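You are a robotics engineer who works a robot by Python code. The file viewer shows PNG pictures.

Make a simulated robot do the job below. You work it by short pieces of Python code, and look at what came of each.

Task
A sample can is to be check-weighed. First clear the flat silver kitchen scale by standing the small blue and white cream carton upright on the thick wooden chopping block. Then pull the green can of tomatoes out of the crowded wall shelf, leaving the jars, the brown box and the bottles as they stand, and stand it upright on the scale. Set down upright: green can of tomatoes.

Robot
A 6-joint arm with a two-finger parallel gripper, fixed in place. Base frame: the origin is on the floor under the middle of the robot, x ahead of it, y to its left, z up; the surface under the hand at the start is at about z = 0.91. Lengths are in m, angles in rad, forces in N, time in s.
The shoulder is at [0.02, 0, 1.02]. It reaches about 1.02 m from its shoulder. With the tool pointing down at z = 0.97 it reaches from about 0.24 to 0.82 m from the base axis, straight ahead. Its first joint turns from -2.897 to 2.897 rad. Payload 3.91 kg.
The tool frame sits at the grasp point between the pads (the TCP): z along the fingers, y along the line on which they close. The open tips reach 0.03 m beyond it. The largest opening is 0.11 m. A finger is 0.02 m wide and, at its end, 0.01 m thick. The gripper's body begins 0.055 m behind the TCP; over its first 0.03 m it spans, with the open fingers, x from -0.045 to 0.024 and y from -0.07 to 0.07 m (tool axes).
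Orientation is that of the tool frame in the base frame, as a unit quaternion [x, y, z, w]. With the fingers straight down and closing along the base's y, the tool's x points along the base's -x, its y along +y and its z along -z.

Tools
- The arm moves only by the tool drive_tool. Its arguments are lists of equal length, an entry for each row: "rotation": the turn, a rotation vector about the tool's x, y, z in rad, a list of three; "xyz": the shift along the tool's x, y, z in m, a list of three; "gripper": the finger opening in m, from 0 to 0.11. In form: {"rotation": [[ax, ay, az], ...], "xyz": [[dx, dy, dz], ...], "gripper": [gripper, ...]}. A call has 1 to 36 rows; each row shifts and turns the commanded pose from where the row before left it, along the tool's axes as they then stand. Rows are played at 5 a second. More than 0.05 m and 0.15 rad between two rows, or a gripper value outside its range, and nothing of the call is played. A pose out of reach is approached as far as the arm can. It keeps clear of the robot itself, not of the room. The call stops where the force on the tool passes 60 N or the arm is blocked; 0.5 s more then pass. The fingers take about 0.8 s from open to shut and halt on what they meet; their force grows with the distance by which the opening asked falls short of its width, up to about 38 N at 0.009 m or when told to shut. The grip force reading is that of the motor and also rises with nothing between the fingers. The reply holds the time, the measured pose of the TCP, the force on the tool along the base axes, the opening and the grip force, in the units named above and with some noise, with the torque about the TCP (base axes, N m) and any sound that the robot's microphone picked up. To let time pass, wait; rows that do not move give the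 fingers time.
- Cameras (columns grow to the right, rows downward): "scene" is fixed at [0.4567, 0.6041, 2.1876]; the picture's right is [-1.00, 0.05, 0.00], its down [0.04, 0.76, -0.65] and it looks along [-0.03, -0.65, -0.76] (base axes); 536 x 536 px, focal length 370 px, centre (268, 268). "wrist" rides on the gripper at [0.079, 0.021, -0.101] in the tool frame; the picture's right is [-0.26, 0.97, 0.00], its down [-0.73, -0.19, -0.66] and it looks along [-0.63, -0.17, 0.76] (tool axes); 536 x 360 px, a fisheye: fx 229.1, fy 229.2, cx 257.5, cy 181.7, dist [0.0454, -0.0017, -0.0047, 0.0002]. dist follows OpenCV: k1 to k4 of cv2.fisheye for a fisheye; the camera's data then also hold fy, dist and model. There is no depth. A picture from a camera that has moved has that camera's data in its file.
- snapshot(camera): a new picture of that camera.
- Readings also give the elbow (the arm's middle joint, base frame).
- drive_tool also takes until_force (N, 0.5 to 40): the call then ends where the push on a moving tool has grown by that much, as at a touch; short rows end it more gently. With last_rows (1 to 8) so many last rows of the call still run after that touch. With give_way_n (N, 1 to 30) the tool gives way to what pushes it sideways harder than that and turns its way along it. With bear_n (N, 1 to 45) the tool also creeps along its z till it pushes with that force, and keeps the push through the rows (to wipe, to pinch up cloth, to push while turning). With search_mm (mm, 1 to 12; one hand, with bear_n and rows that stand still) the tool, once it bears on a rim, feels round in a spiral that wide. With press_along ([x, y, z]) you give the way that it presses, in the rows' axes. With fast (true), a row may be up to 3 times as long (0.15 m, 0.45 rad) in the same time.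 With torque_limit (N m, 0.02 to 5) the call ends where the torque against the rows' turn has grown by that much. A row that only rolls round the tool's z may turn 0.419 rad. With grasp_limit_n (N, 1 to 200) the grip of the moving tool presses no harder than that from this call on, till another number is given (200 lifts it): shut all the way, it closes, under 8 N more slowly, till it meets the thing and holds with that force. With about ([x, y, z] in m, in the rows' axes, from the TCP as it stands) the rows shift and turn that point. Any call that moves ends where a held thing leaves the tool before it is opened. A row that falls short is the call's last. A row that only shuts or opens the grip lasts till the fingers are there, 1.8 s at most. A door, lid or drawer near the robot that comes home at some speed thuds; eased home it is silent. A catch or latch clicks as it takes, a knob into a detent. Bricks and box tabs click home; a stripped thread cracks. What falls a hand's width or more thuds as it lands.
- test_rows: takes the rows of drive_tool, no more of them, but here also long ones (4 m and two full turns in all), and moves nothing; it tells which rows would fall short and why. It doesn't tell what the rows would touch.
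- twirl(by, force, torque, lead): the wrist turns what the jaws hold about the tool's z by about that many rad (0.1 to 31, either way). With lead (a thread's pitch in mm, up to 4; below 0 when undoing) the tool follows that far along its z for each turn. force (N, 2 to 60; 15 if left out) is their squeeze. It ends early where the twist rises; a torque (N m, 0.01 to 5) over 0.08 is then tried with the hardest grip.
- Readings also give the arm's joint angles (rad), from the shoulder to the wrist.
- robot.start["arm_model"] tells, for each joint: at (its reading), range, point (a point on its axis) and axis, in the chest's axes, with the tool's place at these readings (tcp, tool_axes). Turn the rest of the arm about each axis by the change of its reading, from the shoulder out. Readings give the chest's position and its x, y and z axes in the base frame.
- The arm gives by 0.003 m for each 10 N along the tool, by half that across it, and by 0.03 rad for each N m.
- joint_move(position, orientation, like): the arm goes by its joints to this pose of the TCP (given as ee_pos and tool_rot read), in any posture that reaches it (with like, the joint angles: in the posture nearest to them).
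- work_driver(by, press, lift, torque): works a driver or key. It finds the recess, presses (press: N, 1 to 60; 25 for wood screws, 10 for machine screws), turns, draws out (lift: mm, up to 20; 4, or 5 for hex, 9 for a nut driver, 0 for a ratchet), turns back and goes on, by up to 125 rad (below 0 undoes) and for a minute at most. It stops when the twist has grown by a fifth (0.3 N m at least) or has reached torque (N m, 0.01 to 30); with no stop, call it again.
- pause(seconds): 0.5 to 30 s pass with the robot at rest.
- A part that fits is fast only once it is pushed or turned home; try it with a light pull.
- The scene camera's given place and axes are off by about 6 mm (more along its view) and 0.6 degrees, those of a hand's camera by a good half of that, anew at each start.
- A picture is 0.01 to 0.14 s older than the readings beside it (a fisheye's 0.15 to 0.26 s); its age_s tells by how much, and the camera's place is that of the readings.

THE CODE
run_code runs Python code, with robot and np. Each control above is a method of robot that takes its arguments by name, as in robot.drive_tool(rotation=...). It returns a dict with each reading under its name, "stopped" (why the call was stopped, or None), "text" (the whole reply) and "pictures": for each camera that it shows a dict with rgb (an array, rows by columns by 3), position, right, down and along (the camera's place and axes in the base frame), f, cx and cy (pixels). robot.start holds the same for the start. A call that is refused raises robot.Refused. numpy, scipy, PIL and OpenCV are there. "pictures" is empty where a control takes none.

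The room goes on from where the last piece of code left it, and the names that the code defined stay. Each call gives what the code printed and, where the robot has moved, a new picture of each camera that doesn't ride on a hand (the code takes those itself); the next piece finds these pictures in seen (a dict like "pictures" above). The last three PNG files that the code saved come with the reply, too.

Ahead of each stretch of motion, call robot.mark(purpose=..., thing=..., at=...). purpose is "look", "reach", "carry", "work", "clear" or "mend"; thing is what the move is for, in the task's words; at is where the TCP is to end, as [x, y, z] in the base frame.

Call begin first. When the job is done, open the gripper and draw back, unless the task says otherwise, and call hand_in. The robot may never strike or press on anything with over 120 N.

Request:
begin()

```text
The code runs in /workdir/runs/start0.
time_s: 0.0
ee_pos: [0.321, -0.0671, 1.2774]
tool_rot: [0.0, 1.0, 0.001, 0.0]
contact_force: [0.5, 0.2, -0.5]
moment: [-0.02, -0.01, -0.01]
width: 0.1099
grip_force: 0.0
joint angles: [0.22, -0.147, 0.0, 1.517, 0.0, 1.77, -0.22]
elbow: [-0.0676, 0.0204, 1.4302]
chest position: [-0.0, -0.0006, 1.0204]
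chest axes: [[1.0, 0.0, 0.0], [0.0, 1.0, 0.0], [0.0, 0.0, 1.0]]
at 0 s; pictures: scene
```

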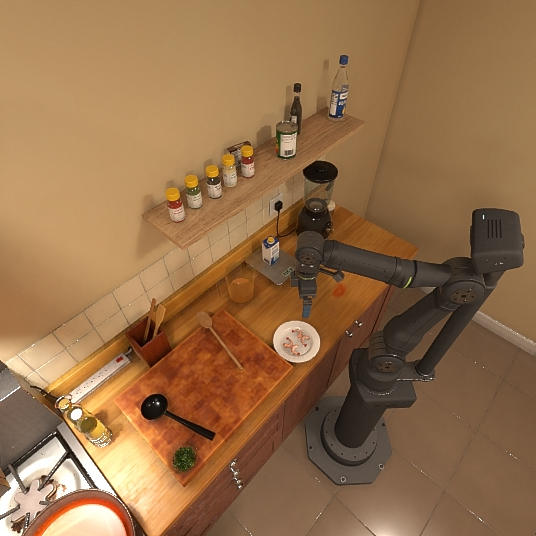

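```python
import cv2
from PIL import Image
print(robot.start.keys())
print(robot.start['arm_model'])
s=robot.snapshot(camera='scene'); w=robot.snapshot(camera='wrist')
print(s['text'])
S0=s['pictures']['scene']; W0=w['pictures']['wrist']
print({k:v for k,v in S0.items() if k!='rgb'});print({k:v for k,v in W0.items() if k!='rgb'})
def crop(p,box,sc,name):
    im=Image.fromarray(np.asarray(p['rgb'] if isinstance(p,dict) else p).astype(np.uint8)).crop(box)
    im=im.resize((im.width*sc,im.height*sc),Image.BICUBIC); im.save(name)
crop(S0,(0,0,536,536),2,'a.png')
crop(W0,(0,0,536,360),2,'b.png')
crop(S0,(200,40,380,320),4,'c.png')
```

```text
dict_keys(['stopped', 'text', 'time_s', 'ee_pos', 'tool_rot', 'contact_force', 'moment', 'width', 'grip_force', 'joint angles', 'elbow', 'chest position', 'chest axes', 'pictures', 'arm_model'])
{'at': [0.22044, -0.14608, 0.0, 1.51739, 0.0, 1.77029, -0.22026], 'range': [[-2.86234, 2.86234], [-1.46608, 2.05949], [0.0, 0.0], [0.03491, 2.6529], [-2.86234, 2.86234], [-2.00713, 2.00713], [-3.00197, 3.00197]], 'point': [[0.02, 0.0, -0.17], [0.02, 0.0, 0.0], [0.0021, 0.004, 0.1247], [-0.0686, 0.0199, 0.4112], [0.0596, -0.0089, 0.4071], [0.3198, -0.0671, 0.461], [0.3198, -0.0671, 0.391]], 'axis': [[0.0, 0.0, -1.0], [0.2186, 0.9758, 0.0], [0.0, 0.0, 0.0], [0.2186, 0.9758, 0.0], [0.9565, -0.2142, 0.1981], [0.2186, 0.9758, -0.0001], [-0.0001, -0.0001, -1.0]], 'slides': [False, False, False, False, False, False, False], 'tcp': [0.3197, -0.0672, 0.256], 'tool_axes': [[-1.0, 0.0001, 0.0001], [0.0001, 1.0, -0.0001], [-0.0001, -0.0001, -1.0]]}
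taken
{'position': array([0.4567, 0.6041, 2.1876]), 'right': array([-0.9989,  0.0477,  0.    ]), 'down': array([ 0.0364,  0.7609, -0.6478]), 'along': array([-0.0309, -0.6471, -0.7618]), 'f': 370.1, 'cx': 268.0, 'cy': 268.0, 'age_s': 0.036}
{'position': array([ 0.2429, -0.046 ,  1.3781]), 'right': array([2.595e-01, 9.658e-01, 1.000e-04]), 'down': array([ 0.73  , -0.1963,  0.6547]), 'along': array([ 0.6323, -0.1698, -0.7559]), 'f': 229.1, 'cx': 257.5, 'cy': 181.7, 'fy': 229.2, 'dist': array([ 0.0454, -0.0017, -0.0047,  0.0002]), 'model': 'fisheye', 'age_s': 0.193}
at 0 s; pictures: a.png, b.png, c.png
```

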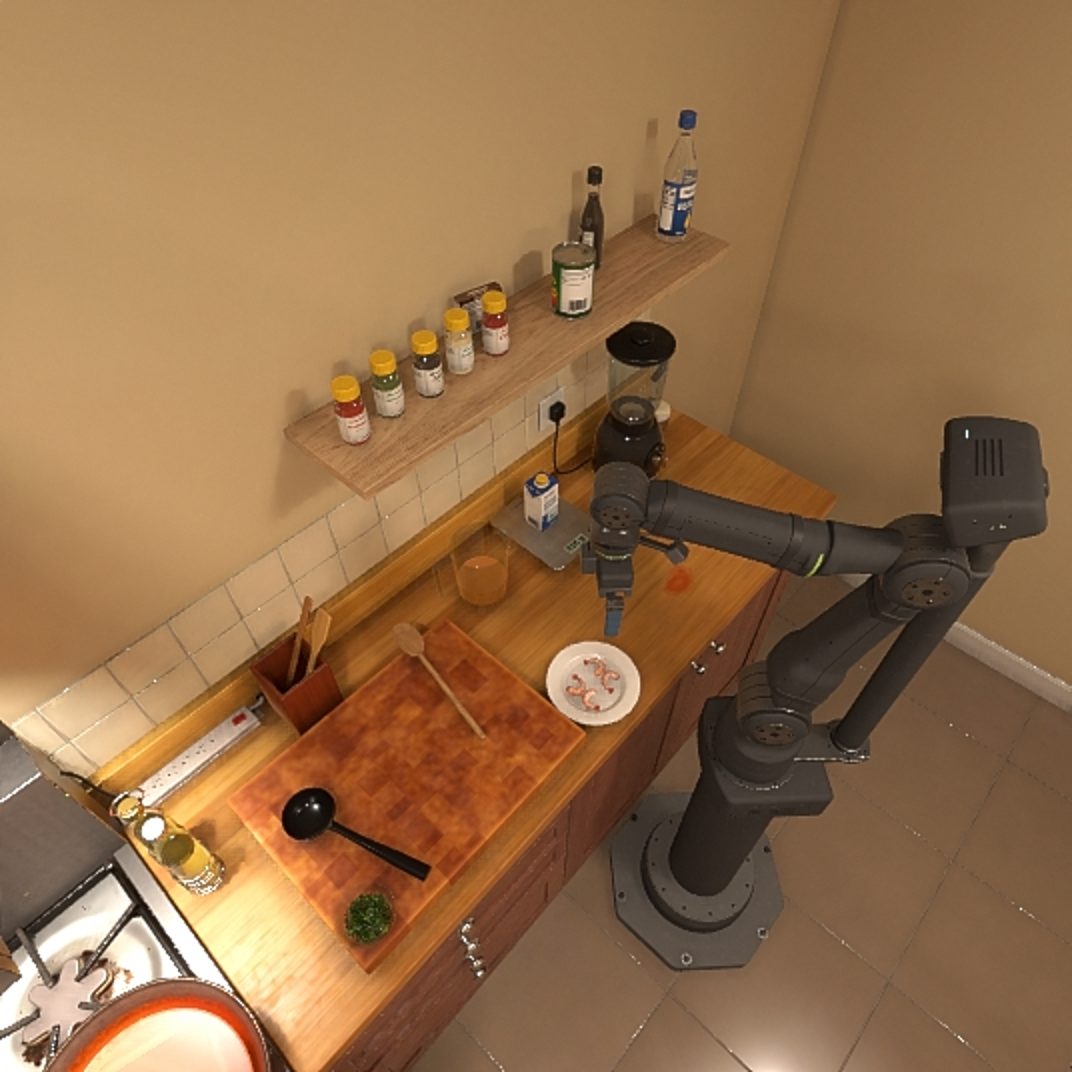

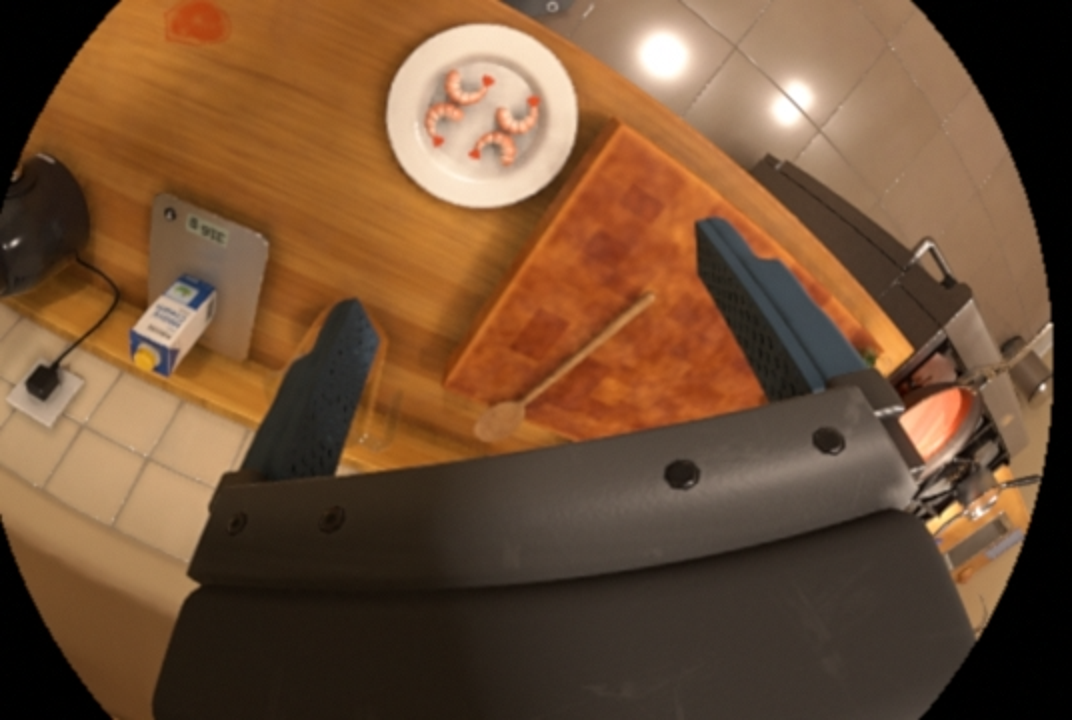

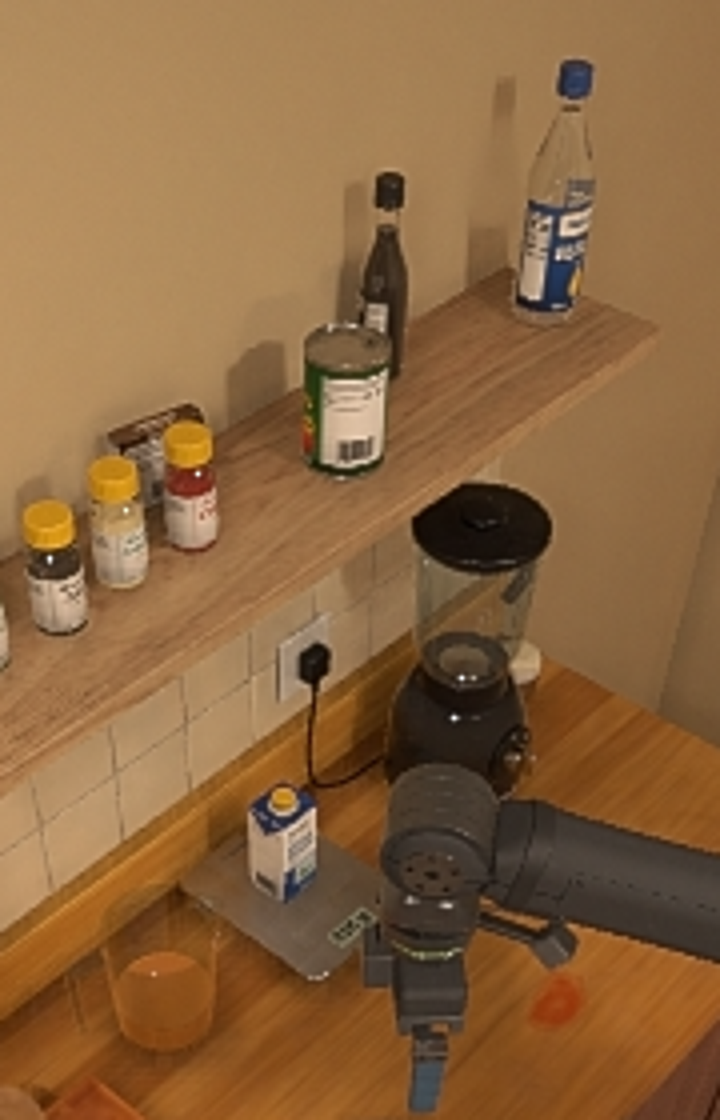

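```python
from scipy.spatial.transform import Rotation as Rot
np.set_printoptions(precision=4,suppress=True)
def ray(p,u,v):
    if p.get('model')=='fisheye':
        x=(u-p['cx'])/p['f']; y=(v-p['cy'])/p['fy']; td=np.hypot(x,y); k=p['dist']; t=td
        for i in range(30): t=td/(1+k[0]*t**2+k[1]*t**4+k[2]*t**6+k[3]*t**8)
        d=np.array([np.sin(t)*x/max(td,1e-9),np.sin(t)*y/max(td,1e-9),np.cos(t)])
    else: d=np.array([(u-p['cx'])/p['f'],(v-p['cy'])/p['f'],1])
    D=d[0]*np.array(p['right'])+d[1]*np.array(p['down'])+d[2]*np.array(p['along'])
    return np.array(p['position']),D/np.linalg.norm(D)
def proj(p,X):
    q=np.array(X)-p['position']; x,y,z=q@p['right'],q@p['down'],q@p['along']
    if p.get('model')=='fisheye':
        r=np.hypot(x,y); t=np.arctan2(r,z); k=p['dist']; td=t*(1+k[0]*t**2+k[1]*t**4+k[2]*t**6+k[3]*t**8)
        return np.array([p['cx']+p['f']*td*x/r,p['cy']+p['fy']*td*y/r]).T
    return np.array([p['cx']+p['f']*x/z,p['cy']+p['f']*y/z]).T
def onz(p,u,v,z):
    o,d=ray(p,u,v); return o+d*(z-o[2])/d[2]
def tri(*obs):
    A=np.zeros((3,3));b=np.zeros(3);rs=[]
    for p,u,v in obs:
        o,d=ray(p,u,v);M=np.eye(3)-np.outer(d,d);A+=M;b+=M@o;rs.append((o,M))
    X=np.linalg.solve(A,b); return X,[round(float(np.linalg.norm(M@(X-o))),4) for o,M in rs]
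from PIL import ImageDraw
def zoom(p,box,sc,name,pts=None,lines=None,step=10):
    im=Image.fromarray(np.asarray(p['rgb']).astype(np.uint8)).crop(box)
    im=im.resize((im.width*sc,im.height*sc),Image.BICUBIC); d=ImageDraw.Draw(im)
    f=lambda uv:((uv[0]-box[0]+.5)*sc,(uv[1]-box[1]+.5)*sc)
    for u in range(-(-box[0]//step)*step,box[2],step):
        x=f((u,0))[0]; d.line([(x,0),(x,6)],fill='cyan'); d.text((x+2,6),str(u),fill='cyan')
    for v in range(-(-box[1]//step)*step,box[3],step):
        y=f((0,v))[1]; d.line([(0,y),(6,y)],fill='cyan'); d.text((8,y-5),str(v),fill='cyan')
    for X in (pts or []):
        x,y=f(proj(p,X)); d.ellipse([x-2,y-2,x+2,y+2],fill='magenta')
    for L in (lines or []):
        d.line([f(proj(p,X)) for X in L],fill='lime')
    im.save(name)
zoom(S0,(215,215,315,315),10,'a.png')
zoom(W0,(50,85,160,200),9,'b.png')
zoom(S0,(255,70,375,180),9,'c.png')
```

```text
at 0 s; pictures: a.png, b.png, c.png
```

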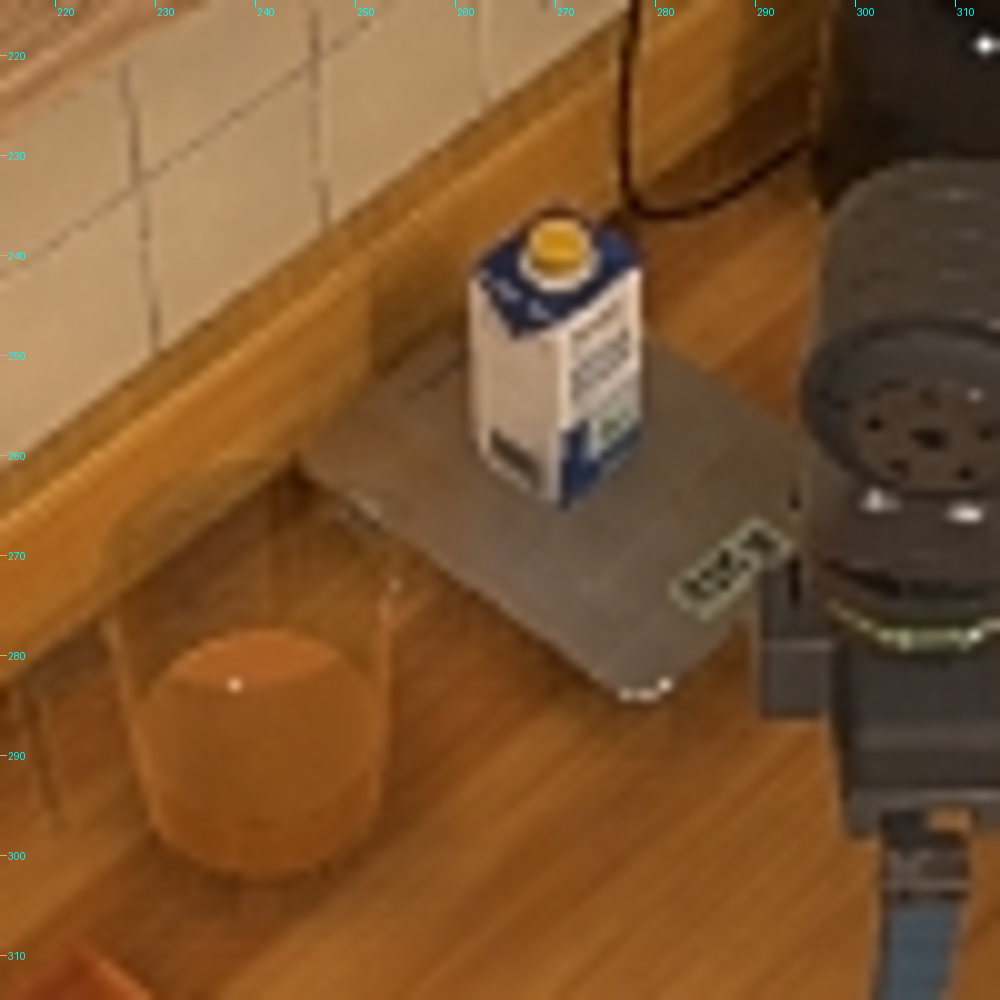

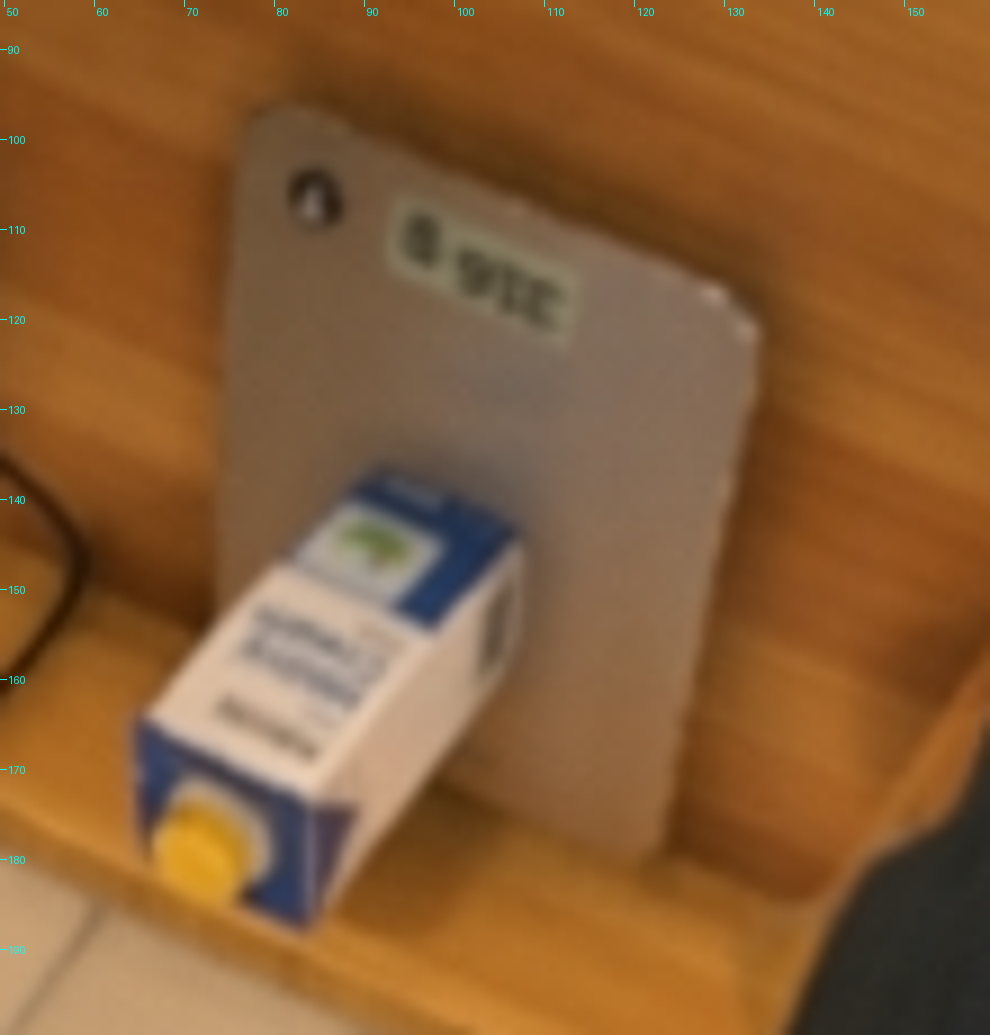

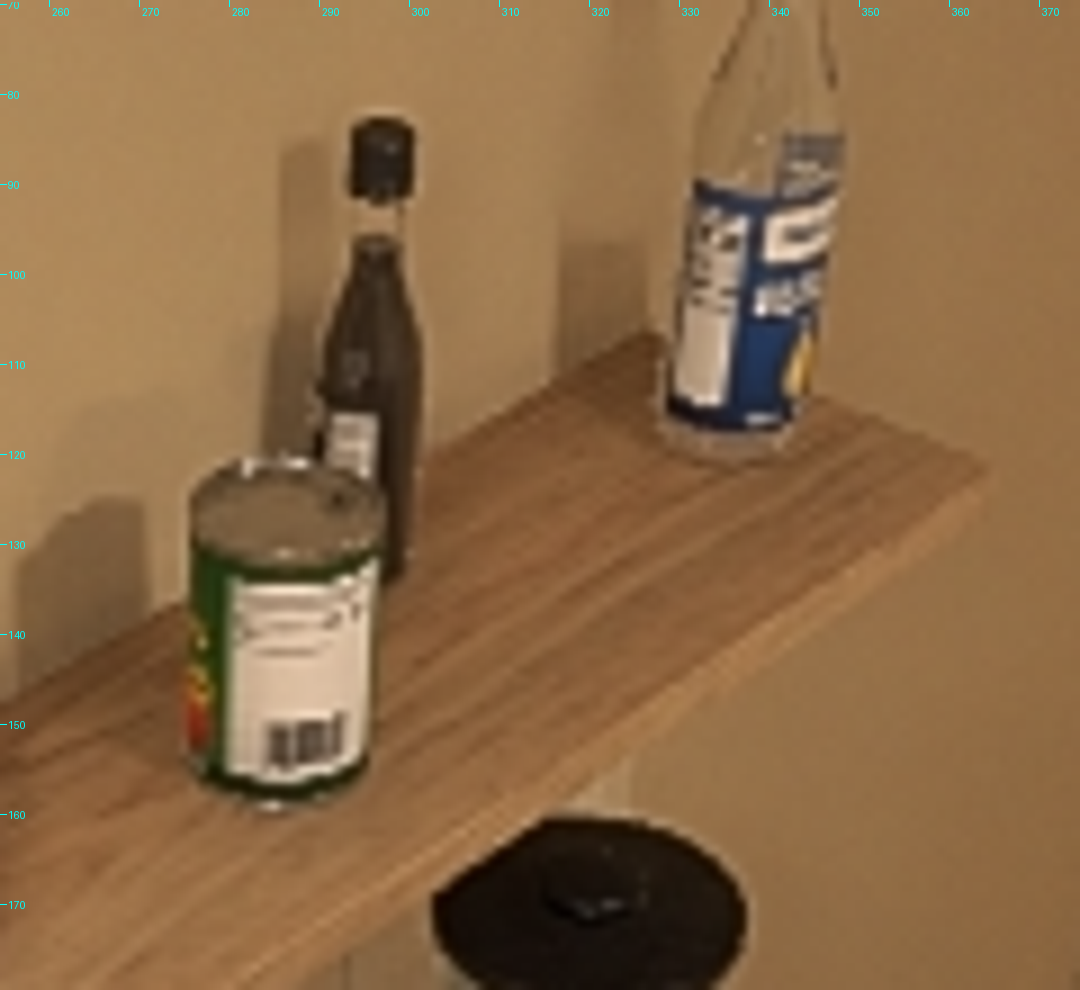

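```python
pairs={'cap':((270.3,238.7),(72,180.3)),
'c_bot_FL':((271,265.2),(107.5,144)),
'c_bot_FR':((278.6,258.5),(92,136.3)),
'c_top_FL':((270.3,247),(84,173.3)),
'c_top_FR':((278.7,240.7),(64.8,164)),
'c_top_BL':((261.6,241.5),(83.8,188.3)),
'disp':((287.4,271.3),(103.3,114.8)),
'scaleFL':((279,284),(131.5,118.5)),
'blockFR':((292.5,367.3),(308.5,60)),
'blockBR':((224,310),(222.5,190.5)),
'spoon_end':((241.8,368),(326,147.8)),
'plate':((296.3,341.3),(240.7,57.5)),
'stain':((339,290),(98,11)),
'plug':((278.5,205.5),(20.5,190.5))}
P={}
for k,(a,b) in pairs.items():
    P[k],r=tri((S0,*a),(W0,*b)); print(k,P[k],r)
zoom(S0,(100,290,320,500),5,'a.png')
zoom(S0,(130,120,290,260),7,'b.png')
zoom(W0,(180,0,480,240),4,'c.png',step=20)
```

```text
cap [ 0.3931 -0.5132  1.0657] [0.0007, 0.0007]
c_bot_FL [ 0.3915 -0.475   0.9382] [0.0016, 0.0016]
c_bot_FR [ 0.3556 -0.5104  0.9382] [0.0007, 0.0007]
c_top_FL [ 0.3946 -0.4796  1.0505] [0.0013, 0.0013]
c_top_FR [ 0.3562 -0.5145  1.0517] [0.0018, 0.0018]
c_top_BL [ 0.4298 -0.5131  1.0525] [0.0023, 0.0023]
disp [ 0.3206 -0.4416  0.9314] [0.0014, 0.0014]
scaleFL [ 0.3615 -0.3869  0.9128] [0.0015, 0.0015]
blockFR [0.342  0.0229 0.9519] [0.0007, 0.0007]
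blockBR [ 0.5921 -0.2278  0.9649] [0.0024, 0.0024]
spoon_end [0.5218 0.0289 0.9789] [0.0015, 0.0015]
plate [ 0.3142 -0.0984  0.9188] [0.0002, 0.0002]
stain [ 0.0949 -0.3692  0.8734] [0.0, 0.0]
plug [ 0.3475 -0.6821  1.1043] [0.0007, 0.0007]
at 0 s; pictures: a.png, b.png, c.png
```

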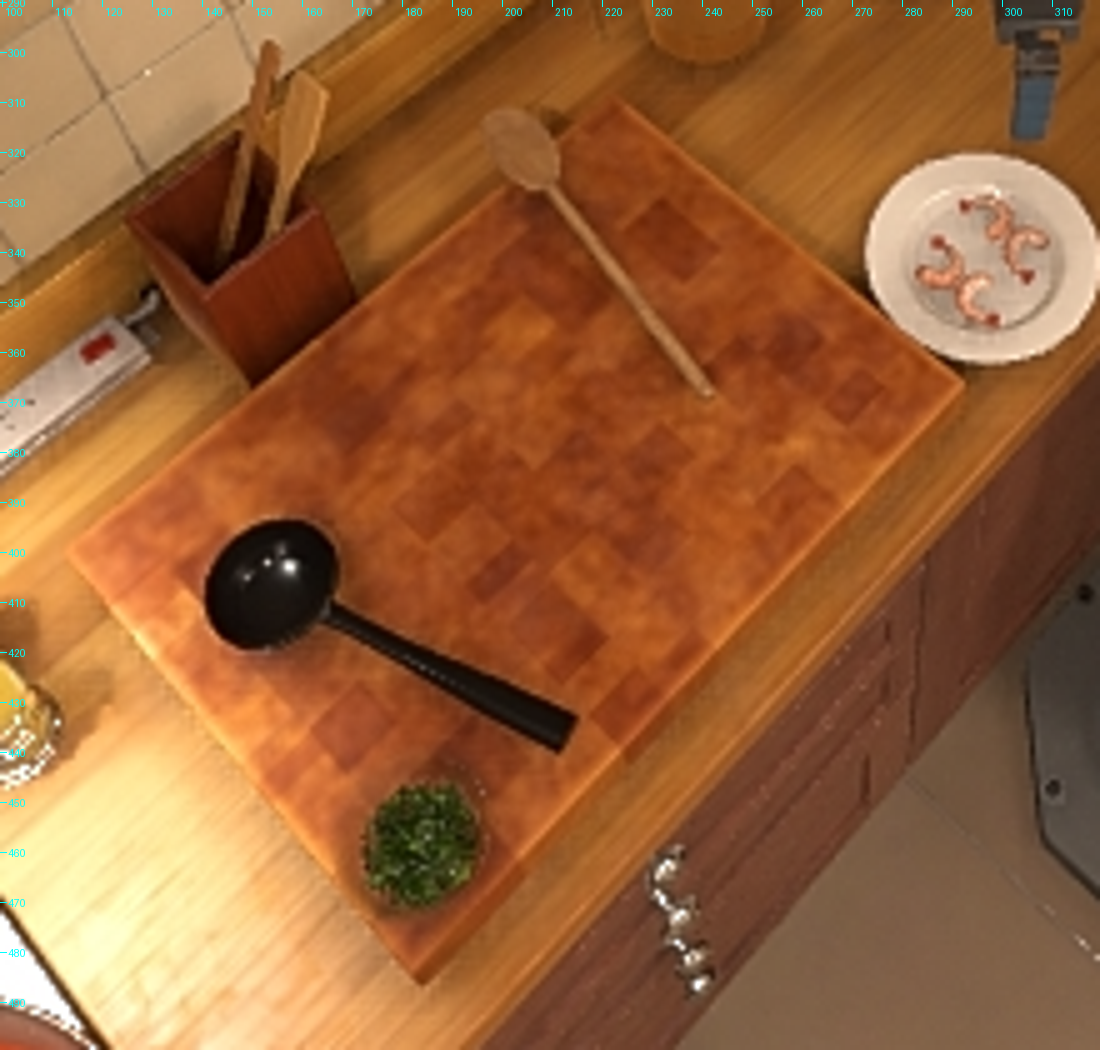

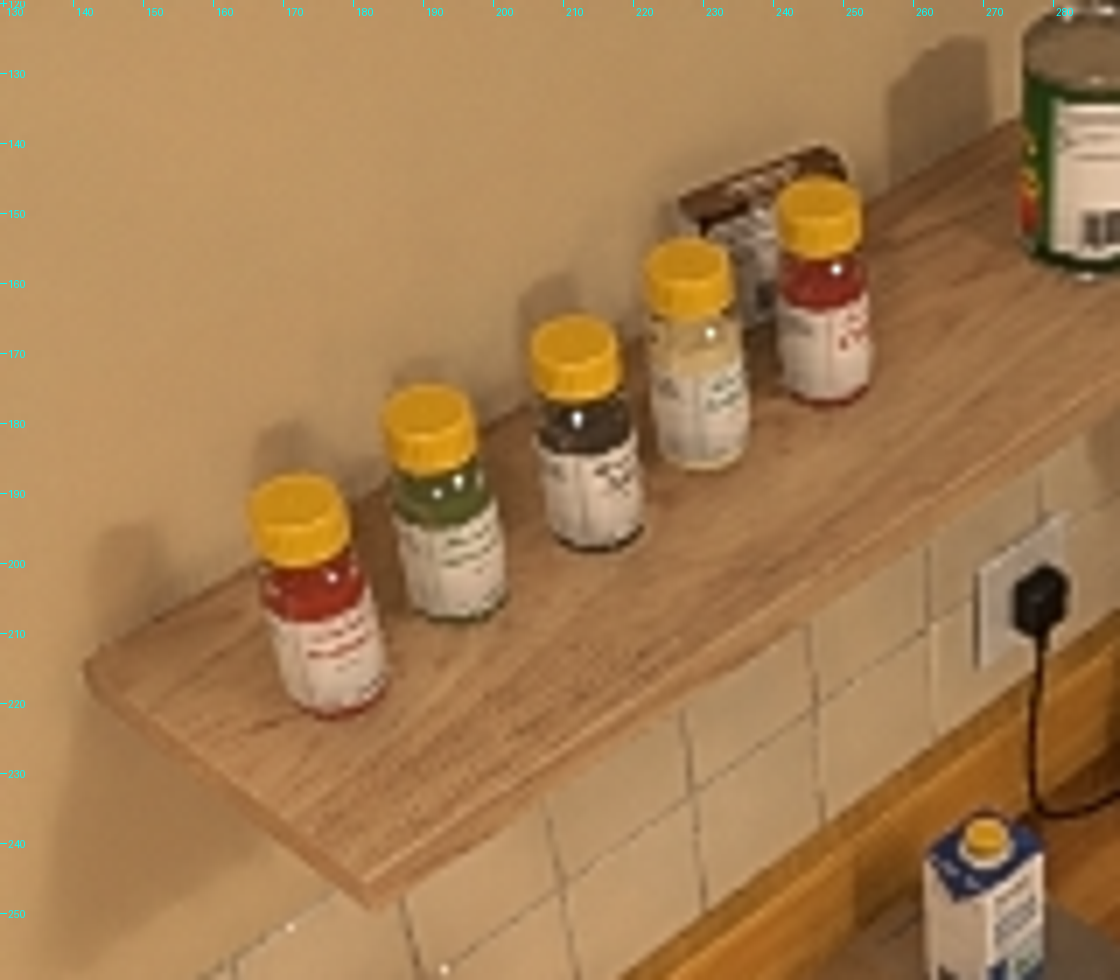

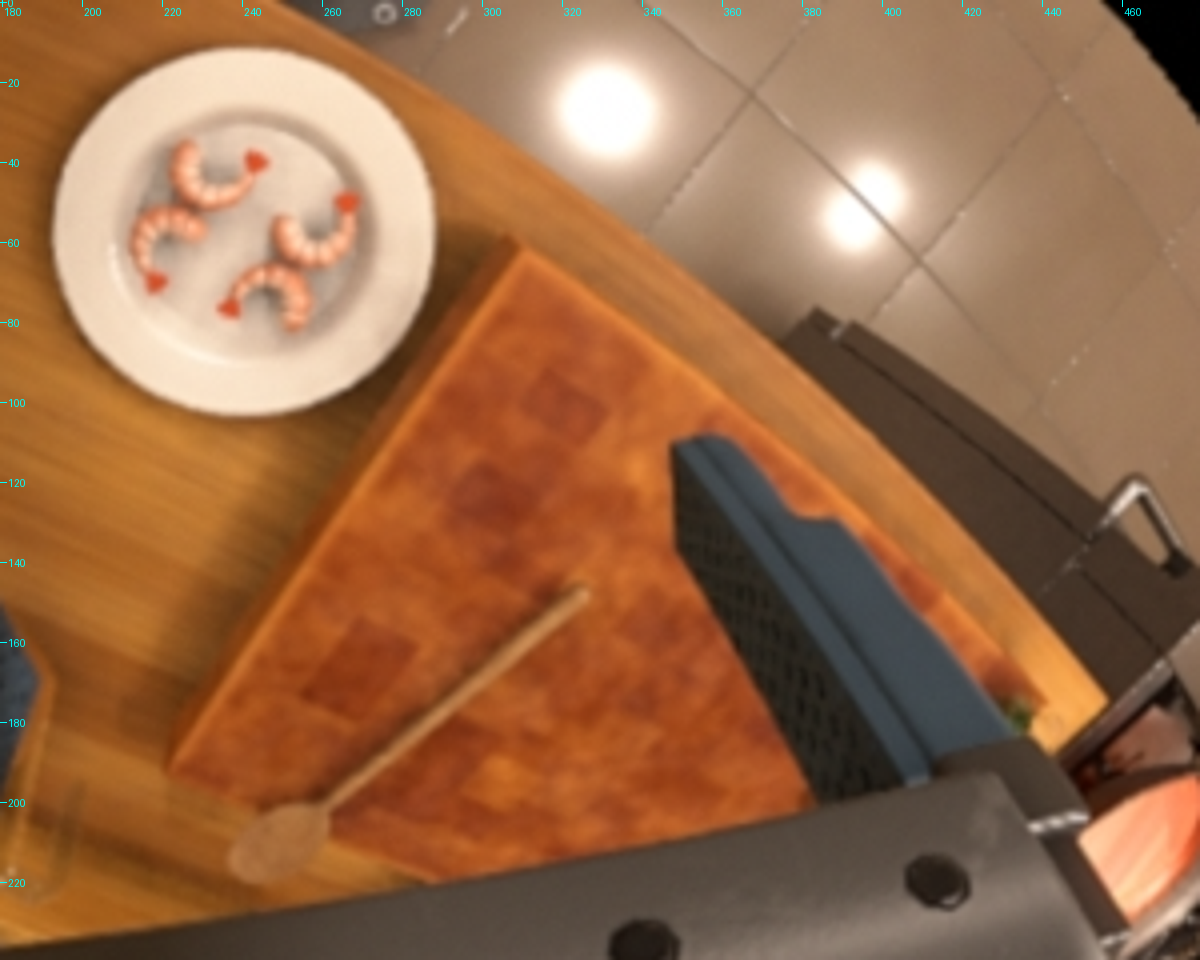

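```python
print(tri((S0,292.5,366.5),(W0,310.3,62)), tri((S0,223.5,309.5),(W0,222.5,191.5)))
for uv in [(292.5,366.5),(223.5,309.5),(113,399.5),(184,486)]: print('block',onz(S0,*uv,0.96))
# counter front edge and upstand
fe=[onz(S0,*uv,0.91) for uv in [(417,248),(319.5,358),(190,496)]]
print(fe); d=fe[2]-fe[0]; print(np.degrees(np.arctan2(d[1],d[0])))
a=np.arctan2(d[1],d[0]); T=np.array([np.cos(a),np.sin(a),0]); N=np.array([np.sin(a),-np.cos(a),0]); Z=np.array([0,0,1.])
loc=lambda X:np.array([X@N,X@T,X[2]])
for k in P: print(k,loc(P[k]))
print([loc(x) for x in fe])
print('upstand base',[loc(onz(S0,*uv,0.91)) for uv in [(215,283),(243,262),(281,237)]])
def onn(p,u,v,n):
    o,d=ray(p,u,v); return o+d*(n-o@N)/(d@N)
for wn in (0.74,0.76,0.78):
    A=onn(S0,141.5,214.5,wn);B=onn(S0,326,106.5,wn); print(wn,loc(A),loc(B)); z=(A[2]+B[2])/2
    print('  front',loc(onz(S0,181,245.5,z)),loc(onz(S0,364.5,121.5,z)),'can',loc(onz(S0,285.3,153.5,z)),'bottle',loc(onz(S0,294,131,z)),'jar',loc(onz(S0,247.5,173,z)))
print('jug',loc(onz(S0,240.5,293,0.91)))
zoom(S0,(260,150,360,250),10,'a.png')
zoom(S0,(195,240,275,320),12,'b.png')
zoom(W0,(0,60,220,290),5,'c.png',step=20)
```

```text
(array([0.3433, 0.0242, 0.9619]), [0.0014, 0.0014]) (array([ 0.5938, -0.2285,  0.967 ]), [0.0021, 0.0021])
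block [0.3419 0.024  0.96  ]
block [ 0.5939 -0.2308  0.96  ]
block [0.9522 0.1131 0.96  ]
block [0.69   0.3789 0.96  ]
[array([-0.308 , -0.5719,  0.91  ]), array([ 0.2329, -0.0288,  0.91  ]), array([0.6791, 0.3968, 0.91  ])]
44.46179065954708
cap [ 0.6416 -0.0789  1.0657]
c_bot_FL [ 0.6132 -0.0533  0.9382]
c_bot_FR [ 0.6134 -0.1037  0.9382]
c_top_FL [ 0.6187 -0.0542  1.0505]
c_top_FR [ 0.6167 -0.1062  1.0517]
c_top_BL [ 0.6673 -0.0527  1.0525]
disp [ 0.5398 -0.0805  0.9314]
scaleFL [ 0.5293 -0.013   0.9128]
blockFR [0.2232 0.2602 0.9519]
blockBR [0.5773 0.263  0.9649]
spoon_end [0.3449 0.3926 0.9789]
plate [0.2903 0.1553 0.9188]
stain [ 0.3299 -0.1909  0.8734]
plug [ 0.7303 -0.2297  1.1043]
[array([ 0.1925, -0.6204,  0.91  ]), array([0.1837, 0.146 , 0.91  ]), array([0.1925, 0.7626, 0.91  ])]
upstand base [array([0.7387, 0.173 , 0.91  ]), array([0.7359, 0.0035, 0.91  ]), array([ 0.7153, -0.2368,  0.91  ])]
0.74 [0.74   0.3891 1.4449] [ 0.74   -0.5264  1.4475]
  front [0.5498 0.3903 1.4462] [ 0.5544 -0.5327  1.4462] can [ 0.6363 -0.149   1.4462] bottle [ 0.7129 -0.2877  1.4462] jar [0.6528 0.0256 1.4462]
0.76 [0.76   0.3806 1.4274] [ 0.76   -0.5564  1.4301]
  front [0.5654 0.3819 1.4288] [ 0.5701 -0.5629  1.4288] can [ 0.6539 -0.1701  1.4288] bottle [ 0.7322 -0.312   1.4288] jar [0.6707 0.0086 1.4288]
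0.78 [0.78   0.3722 1.41  ] [ 0.78   -0.5863  1.4127]
  front [0.5809 0.3735 1.4113] [ 0.5857 -0.593   1.4113] can [ 0.6714 -0.1912  1.4113] bottle [ 0.7516 -0.3364  1.4113] jar [ 0.6887 -0.0084  1.4113]
jug [0.6179 0.1352 0.91  ]
at 0 s; pictures: a.png, b.png, c.png
```

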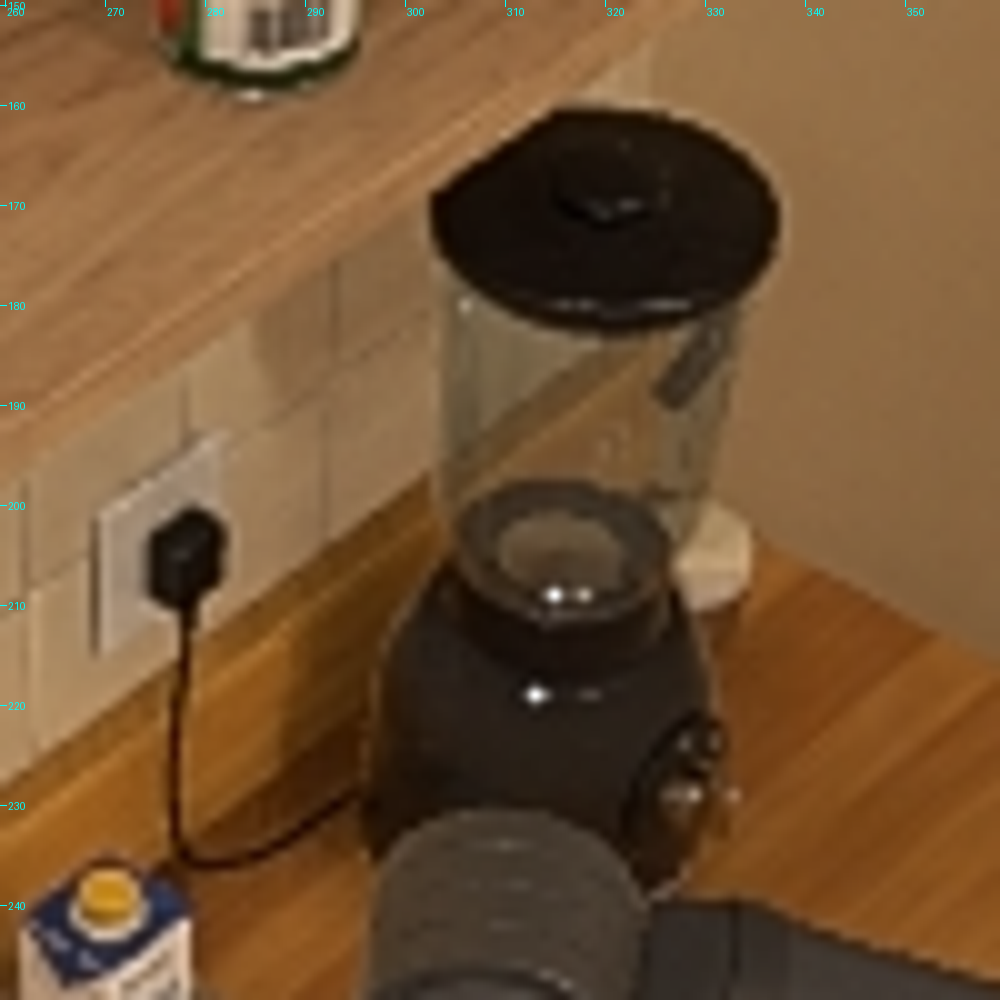

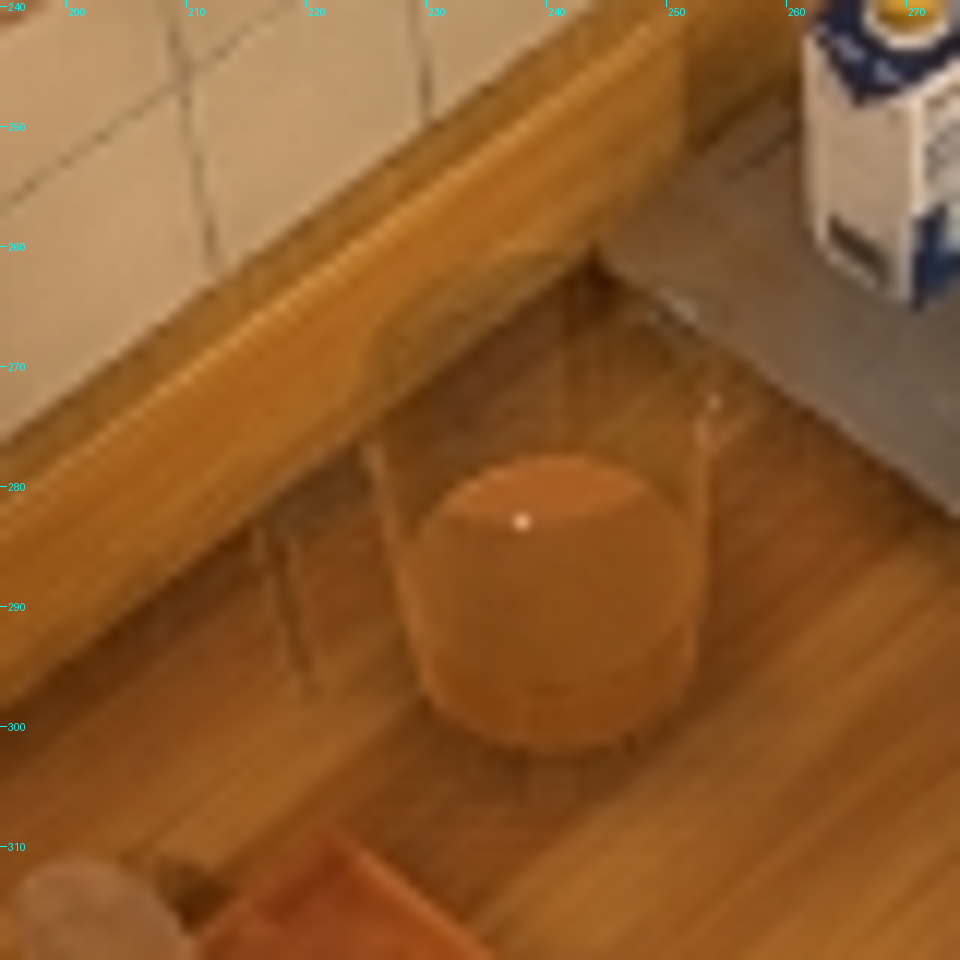

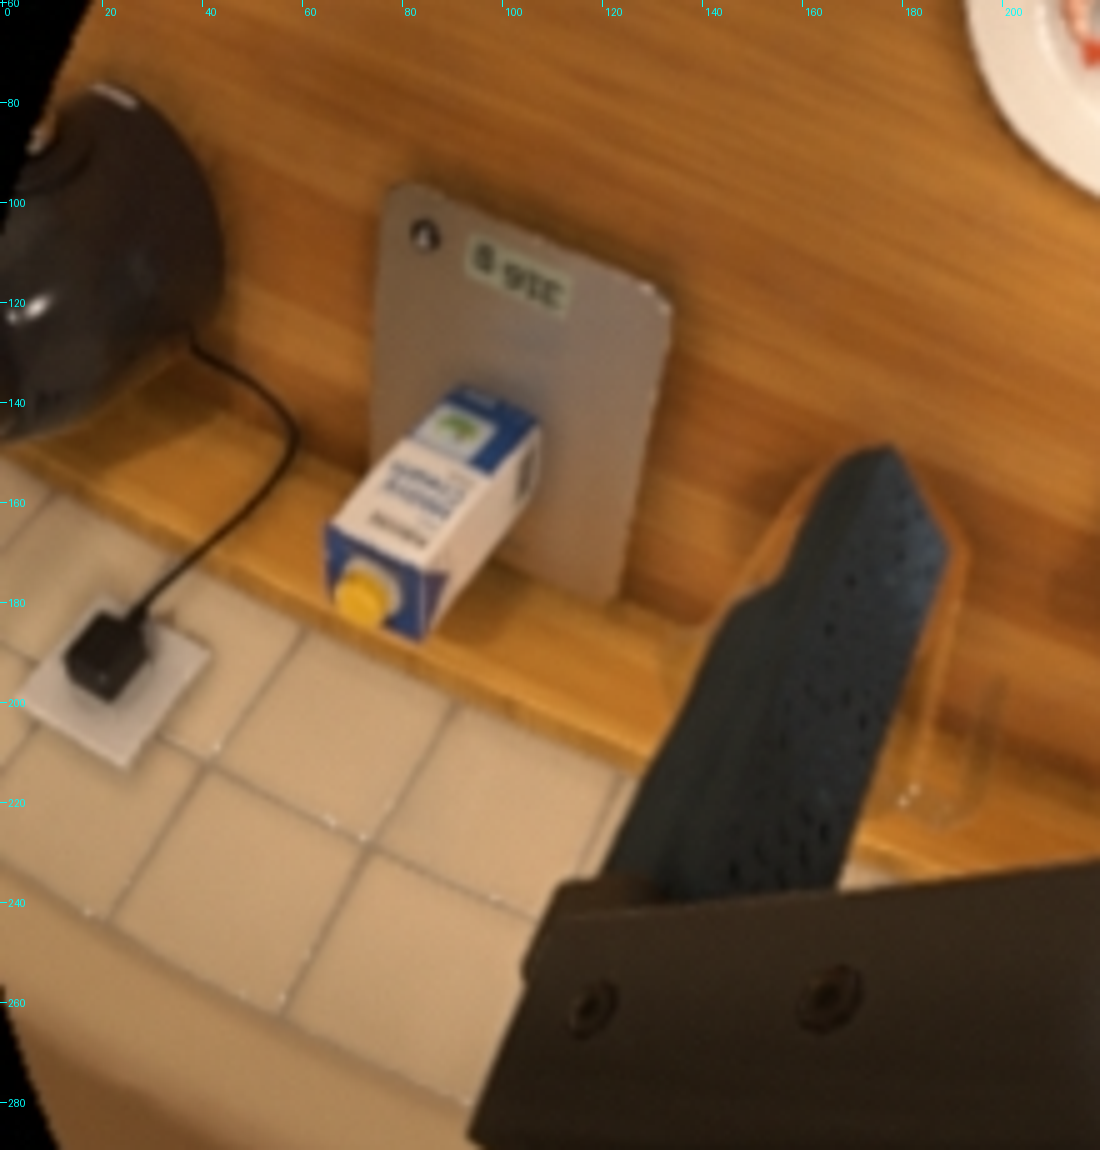

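```python
from scipy.spatial.transform import Slerp
from scipy.optimize import least_squares
from scipy.interpolate import PchipInterpolator
AM=robot.start['arm_model']; CH=np.array([0,0,1.02])
def fk(q):
    R=np.eye(3);t=np.zeros(3);pts=[]
    for i in range(7):
        ax=np.array(AM['axis'][i]);p=np.array(AM['point'][i]); pts.append(R@p+t+CH)
        if np.linalg.norm(ax)<.5: continue
        Ri=Rot.from_rotvec(ax/np.linalg.norm(ax)*(q[i]-AM['at'][i])).as_matrix()
        t=t+R@(p-Ri@p);R=R@Ri
    return R@np.array(AM['tcp'])+t+CH,R@np.array(AM['tool_axes']).T,pts
def ik(p,R,q0):
    def f(q):
        a,b,_=fk(q);return np.r_[a-p,0.3*Rot.from_matrix(b.T@R).as_rotvec(),1e-4*(q-q0)]
    r=least_squares(f,q0);return r.x,np.linalg.norm(r.fun[:6])
def ori(yaw,pitch):
    y,p=np.radians([yaw,pitch]); h=np.array([np.cos(y),np.sin(y),0])
    z=h*np.cos(p)-Z*np.sin(p); yy=np.cross(Z,h); return np.c_[np.cross(yy,z),yy,z]
W=lambda n,t,z:n*N+t*T+z*Z
rad=lambda p:np.degrees(np.arctan2(p[1],p[0]-0.02))
def pose(r): return np.array(r['ee_pos']),Rot.from_quat(r['tool_rot']).as_matrix()
def plan(start,wps,g0,vmax=0.04,wmax=0.12,ramp=2.5):
    # wps: (pos,R,grip); smooth path through the points, eased at both ends
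    ps=np.array([start[0]]+[w[0] for w in wps]);Rs=Rot.from_matrix([start[1]]+[w[1] for w in wps]);gs=[g0]+[w[2] for w in wps]
    L=[max(np.linalg.norm(ps[i+1]-ps[i])/vmax,(Rs[i].inv()*Rs[i+1]).magnitude()/wmax,1e-3) for i in range(len(wps))]
    s=np.r_[0,np.cumsum(L)]; B=np.c_[N,T,Z]; pf0=PchipInterpolator(s,ps@B); pf=lambda x:pf0(x)@B.T; sl=Slerp(s,Rs)
    u=np.linspace(0,s[-1],600);pp=pf(u);rr=sl(u)
    c=np.r_[0,np.cumsum(np.maximum(np.linalg.norm(np.diff(pp,axis=0),axis=1)/vmax,(rr[:-1].inv()*rr[1:]).magnitude()/wmax)+1e-9)]
    n=1
    while True:
        k=np.arange(n);v=np.minimum(1,np.minimum((k+.7)/ramp,(n-1-k+.7)/ramp))
        if v.sum()>=c[-1]:break
        n+=1
    uu=np.clip(np.interp(np.cumsum(v)/v.sum()*c[-1],c,u),0,s[-1])
    return [(pf(x),sl(x).as_matrix(),float(np.interp(x,s,gs))) for x in uu]
def rows(start,path):
    p,R=start;o=dict(rotation=[],xyz=[],gripper=[])
    for a,b,g in path:
        o['xyz'].append((R.T@(a-p)).tolist());o['rotation'].append(Rot.from_matrix(R.T@b).as_rotvec().tolist());o['gripper'].append(float(np.clip(g,0,0.11)));p,R=a,b
    return o
def show(path,q):
    q=np.array(q,float)
    for a,b,g in path:
        q,e=ik(a,b,q);print(loc(a).round(3),q.round(2),round(e,4),'wrist',loc(fk(q)[2][5]).round(3),round(g,3))
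    return q
cur=pose(robot.start); last=robot.start
yawN=np.degrees(np.arctan2(N[1],N[0]))
Rc=ori(yawN,58); Gc=W(0.641,-0.079,1.022); pre=Gc-0.11*Rc[:,2]
path=plan(cur,[(pre,Rc,0.09)],0.11)
q=show(path,last['joint angles']); q=show([(Gc,Rc,0)],q)
print(robot.test_rows(**rows(cur,path))['text'])
for th in (25,30,35,40):
  for p in (W(0.65,-0.165,1.51),W(0.63,-0.08,1.01)):
    print(th,end=' ');show([(p,ori(rad(p),th),0)],q)
print('blender',loc(onz(S0,313,229,0.91)))
```

```text
[0.281 0.175 1.273] [ 0.25 -0.14 -0.    1.52 -0.    1.75 -0.23] 0.0 wrist [0.278 0.174 1.478] 0.109
[0.3   0.159 1.263] [ 0.32 -0.14 -0.    1.55 -0.    1.69 -0.26] 0.0 wrist [0.291 0.155 1.468] 0.108
[0.328 0.135 1.248] [ 0.43 -0.13 -0.    1.58 -0.    1.59 -0.29] 0.0 wrist [0.309 0.128 1.452] 0.106
[0.357 0.111 1.233] [ 0.52 -0.11 -0.    1.6   0.    1.5  -0.31] 0.0 wrist [0.327 0.102 1.436] 0.105
[0.385 0.087 1.219] [ 0.61 -0.08 -0.    1.62  0.02  1.4  -0.33] 0.0 wrist [0.345 0.077 1.419] 0.103
[0.414 0.064 1.204] [ 0.69 -0.05 -0.    1.63  0.03  1.3  -0.34] 0.0 wrist [0.362 0.052 1.402] 0.101
[0.442 0.04  1.189] [ 0.76 -0.   -0.    1.64  0.05  1.2  -0.34] 0.0 wrist [0.38  0.028 1.384] 0.099
[0.47  0.016 1.174] [ 0.82  0.05 -0.    1.63  0.07  1.1  -0.34] 0.0 wrist [0.399 0.005 1.366] 0.097
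[ 0.499 -0.008  1.159] [ 0.87  0.11 -0.    1.63  0.09  1.01 -0.33] 0.0 wrist [ 0.417 -0.017  1.347] 0.095
[ 0.527 -0.032  1.144] [ 0.92  0.17 -0.    1.61  0.11  0.91 -0.32] 0.0 wrist [ 0.436 -0.039  1.328] 0.094
[ 0.555 -0.056  1.13 ] [ 0.96  0.23 -0.    1.59  0.14  0.82 -0.31] 0.0 wrist [ 0.455 -0.06   1.308] 0.092
[ 0.575 -0.072  1.119] [ 0.99  0.28 -0.    1.57  0.15  0.77 -0.29] 0.0 wrist [ 0.469 -0.073  1.295] 0.091
[ 0.583 -0.079  1.115] [ 0.99  0.3  -0.    1.56  0.16  0.74 -0.29] 0.0 wrist [ 0.474 -0.079  1.289] 0.09
[ 0.641 -0.079  1.022] [ 0.97  0.52  0.    1.51  0.18  0.57 -0.3 ] 0.0 wrist [ 0.532 -0.079  1.196] 0
every row is in reach
25 [ 0.65  -0.165  1.51 ] [1.07 0.34 0.   0.72 0.   0.95 0.  ] 0.0 wrist [ 0.471 -0.115  1.597] 0
25 [ 0.63 -0.08  1.01] [ 0.95  0.51  0.    1.86  0.   -0.35 -0.  ] 0.0 wrist [ 0.446 -0.052  1.097] 0
30 [ 0.65  -0.165  1.51 ] [1.07 0.39 0.   0.61 0.   1.1  0.  ] 0.0 wrist [ 0.479 -0.117  1.613] 0
30 [ 0.63 -0.08  1.01] [ 0.95  0.49  0.    1.82  0.   -0.22 -0.  ] 0.0 wrist [ 0.455 -0.053  1.113] 0
35 [ 0.65  -0.165  1.51 ] [1.07 0.45 0.   0.48 0.   1.25 0.  ] 0.0 wrist [ 0.488 -0.119  1.628] 0
35 [ 0.63 -0.08  1.01] [ 0.95  0.48  0.    1.79  0.   -0.08 -0.  ] 0.0 wrist [ 0.464 -0.055  1.128] 0
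40 [ 0.65  -0.165  1.51 ] [1.07 0.53 0.   0.32 0.   1.43 0.  ] 0.0 wrist [ 0.499 -0.122  1.642] 0
40 [ 0.63 -0.08  1.01] [ 0.95  0.47  0.    1.74 -0.    0.05  0.  ] 0.0 wrist [ 0.475 -0.056  1.142] 0
blender [ 0.6358 -0.3872  0.91  ]
at 0 s; pictures: scene
```

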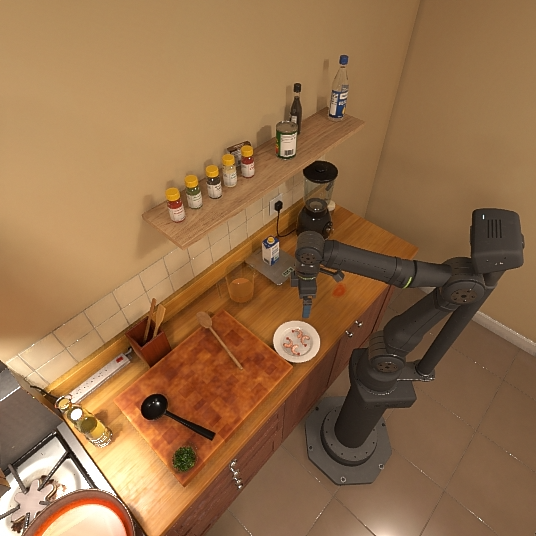

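```python
def go(path,**kw):
    global cur,last
    last=robot.drive_tool(**rows(cur,path),**kw); m=pose(last)
    print(last['text']); print('local',loc(m[0]),'err',m[0]-path[-1][0],Rot.from_matrix(m[1]@path[-1][1].T).as_rotvec())
    cur=m if last['stopped'] else (path[-1][0],path[-1][1])
    return last
robot.mark(purpose='reach',thing='cream carton',at=Gc.tolist())
go(path)
W1=robot.snapshot(camera='wrist')['pictures']['wrist']
def boxl(c,w,d,z0,z1,yaw=0):
    Rz=Rot.from_rotvec([0,0,yaw]).as_matrix()
    cs=[W(c[0],c[1],0)+Rz@W(a*d/2,b*w/2,0) for a,b in [(-1,-1),(-1,1),(1,1),(1,-1),(-1,-1)]]
    return [[x+z0*Z for x in cs],[x+z1*Z for x in cs]]+[[x+z*Z for z in np.linspace(z0,z1,8)] for x in cs[:4]]
zoom(W1,(0,0,536,360),2,'a.png',lines=boxl((0.641,-0.079),0.051,0.051,0.936,1.051),step=20)
zoom(W1,(170,40,370,250),5,'b.png')
```

```text
time_s: 3.1
ee_pos: [0.3497, -0.4717, 1.1145]
tool_rot: [0.371, 0.887, -0.108, 0.253]
contact_force: [1.6, -0.2, -0.4]
moment: [0.0, 0.01, -0.02]
width: 0.0911
grip_force: 0.2
joint angles: [0.997, 0.297, 0.0, 1.56, 0.152, 0.742, -0.286]
elbow: [0.0741, -0.0801, 1.4306]
joints allow a turn about the tool's z of: [3.316, -2.618]
chest position: [-0.0, -0.0006, 1.0204]
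chest axes: [[1.0, 0.0, 0.0], [0.0, 1.0, -0.0001], [0.0, 0.0001, 1.0]]
local [ 0.5816 -0.0808  1.1145] err [-0.0021 -0.0005 -0.0008] [-0.0019  0.0036  0.0014]
at 3 s; pictures: scene, a.png, b.png
```

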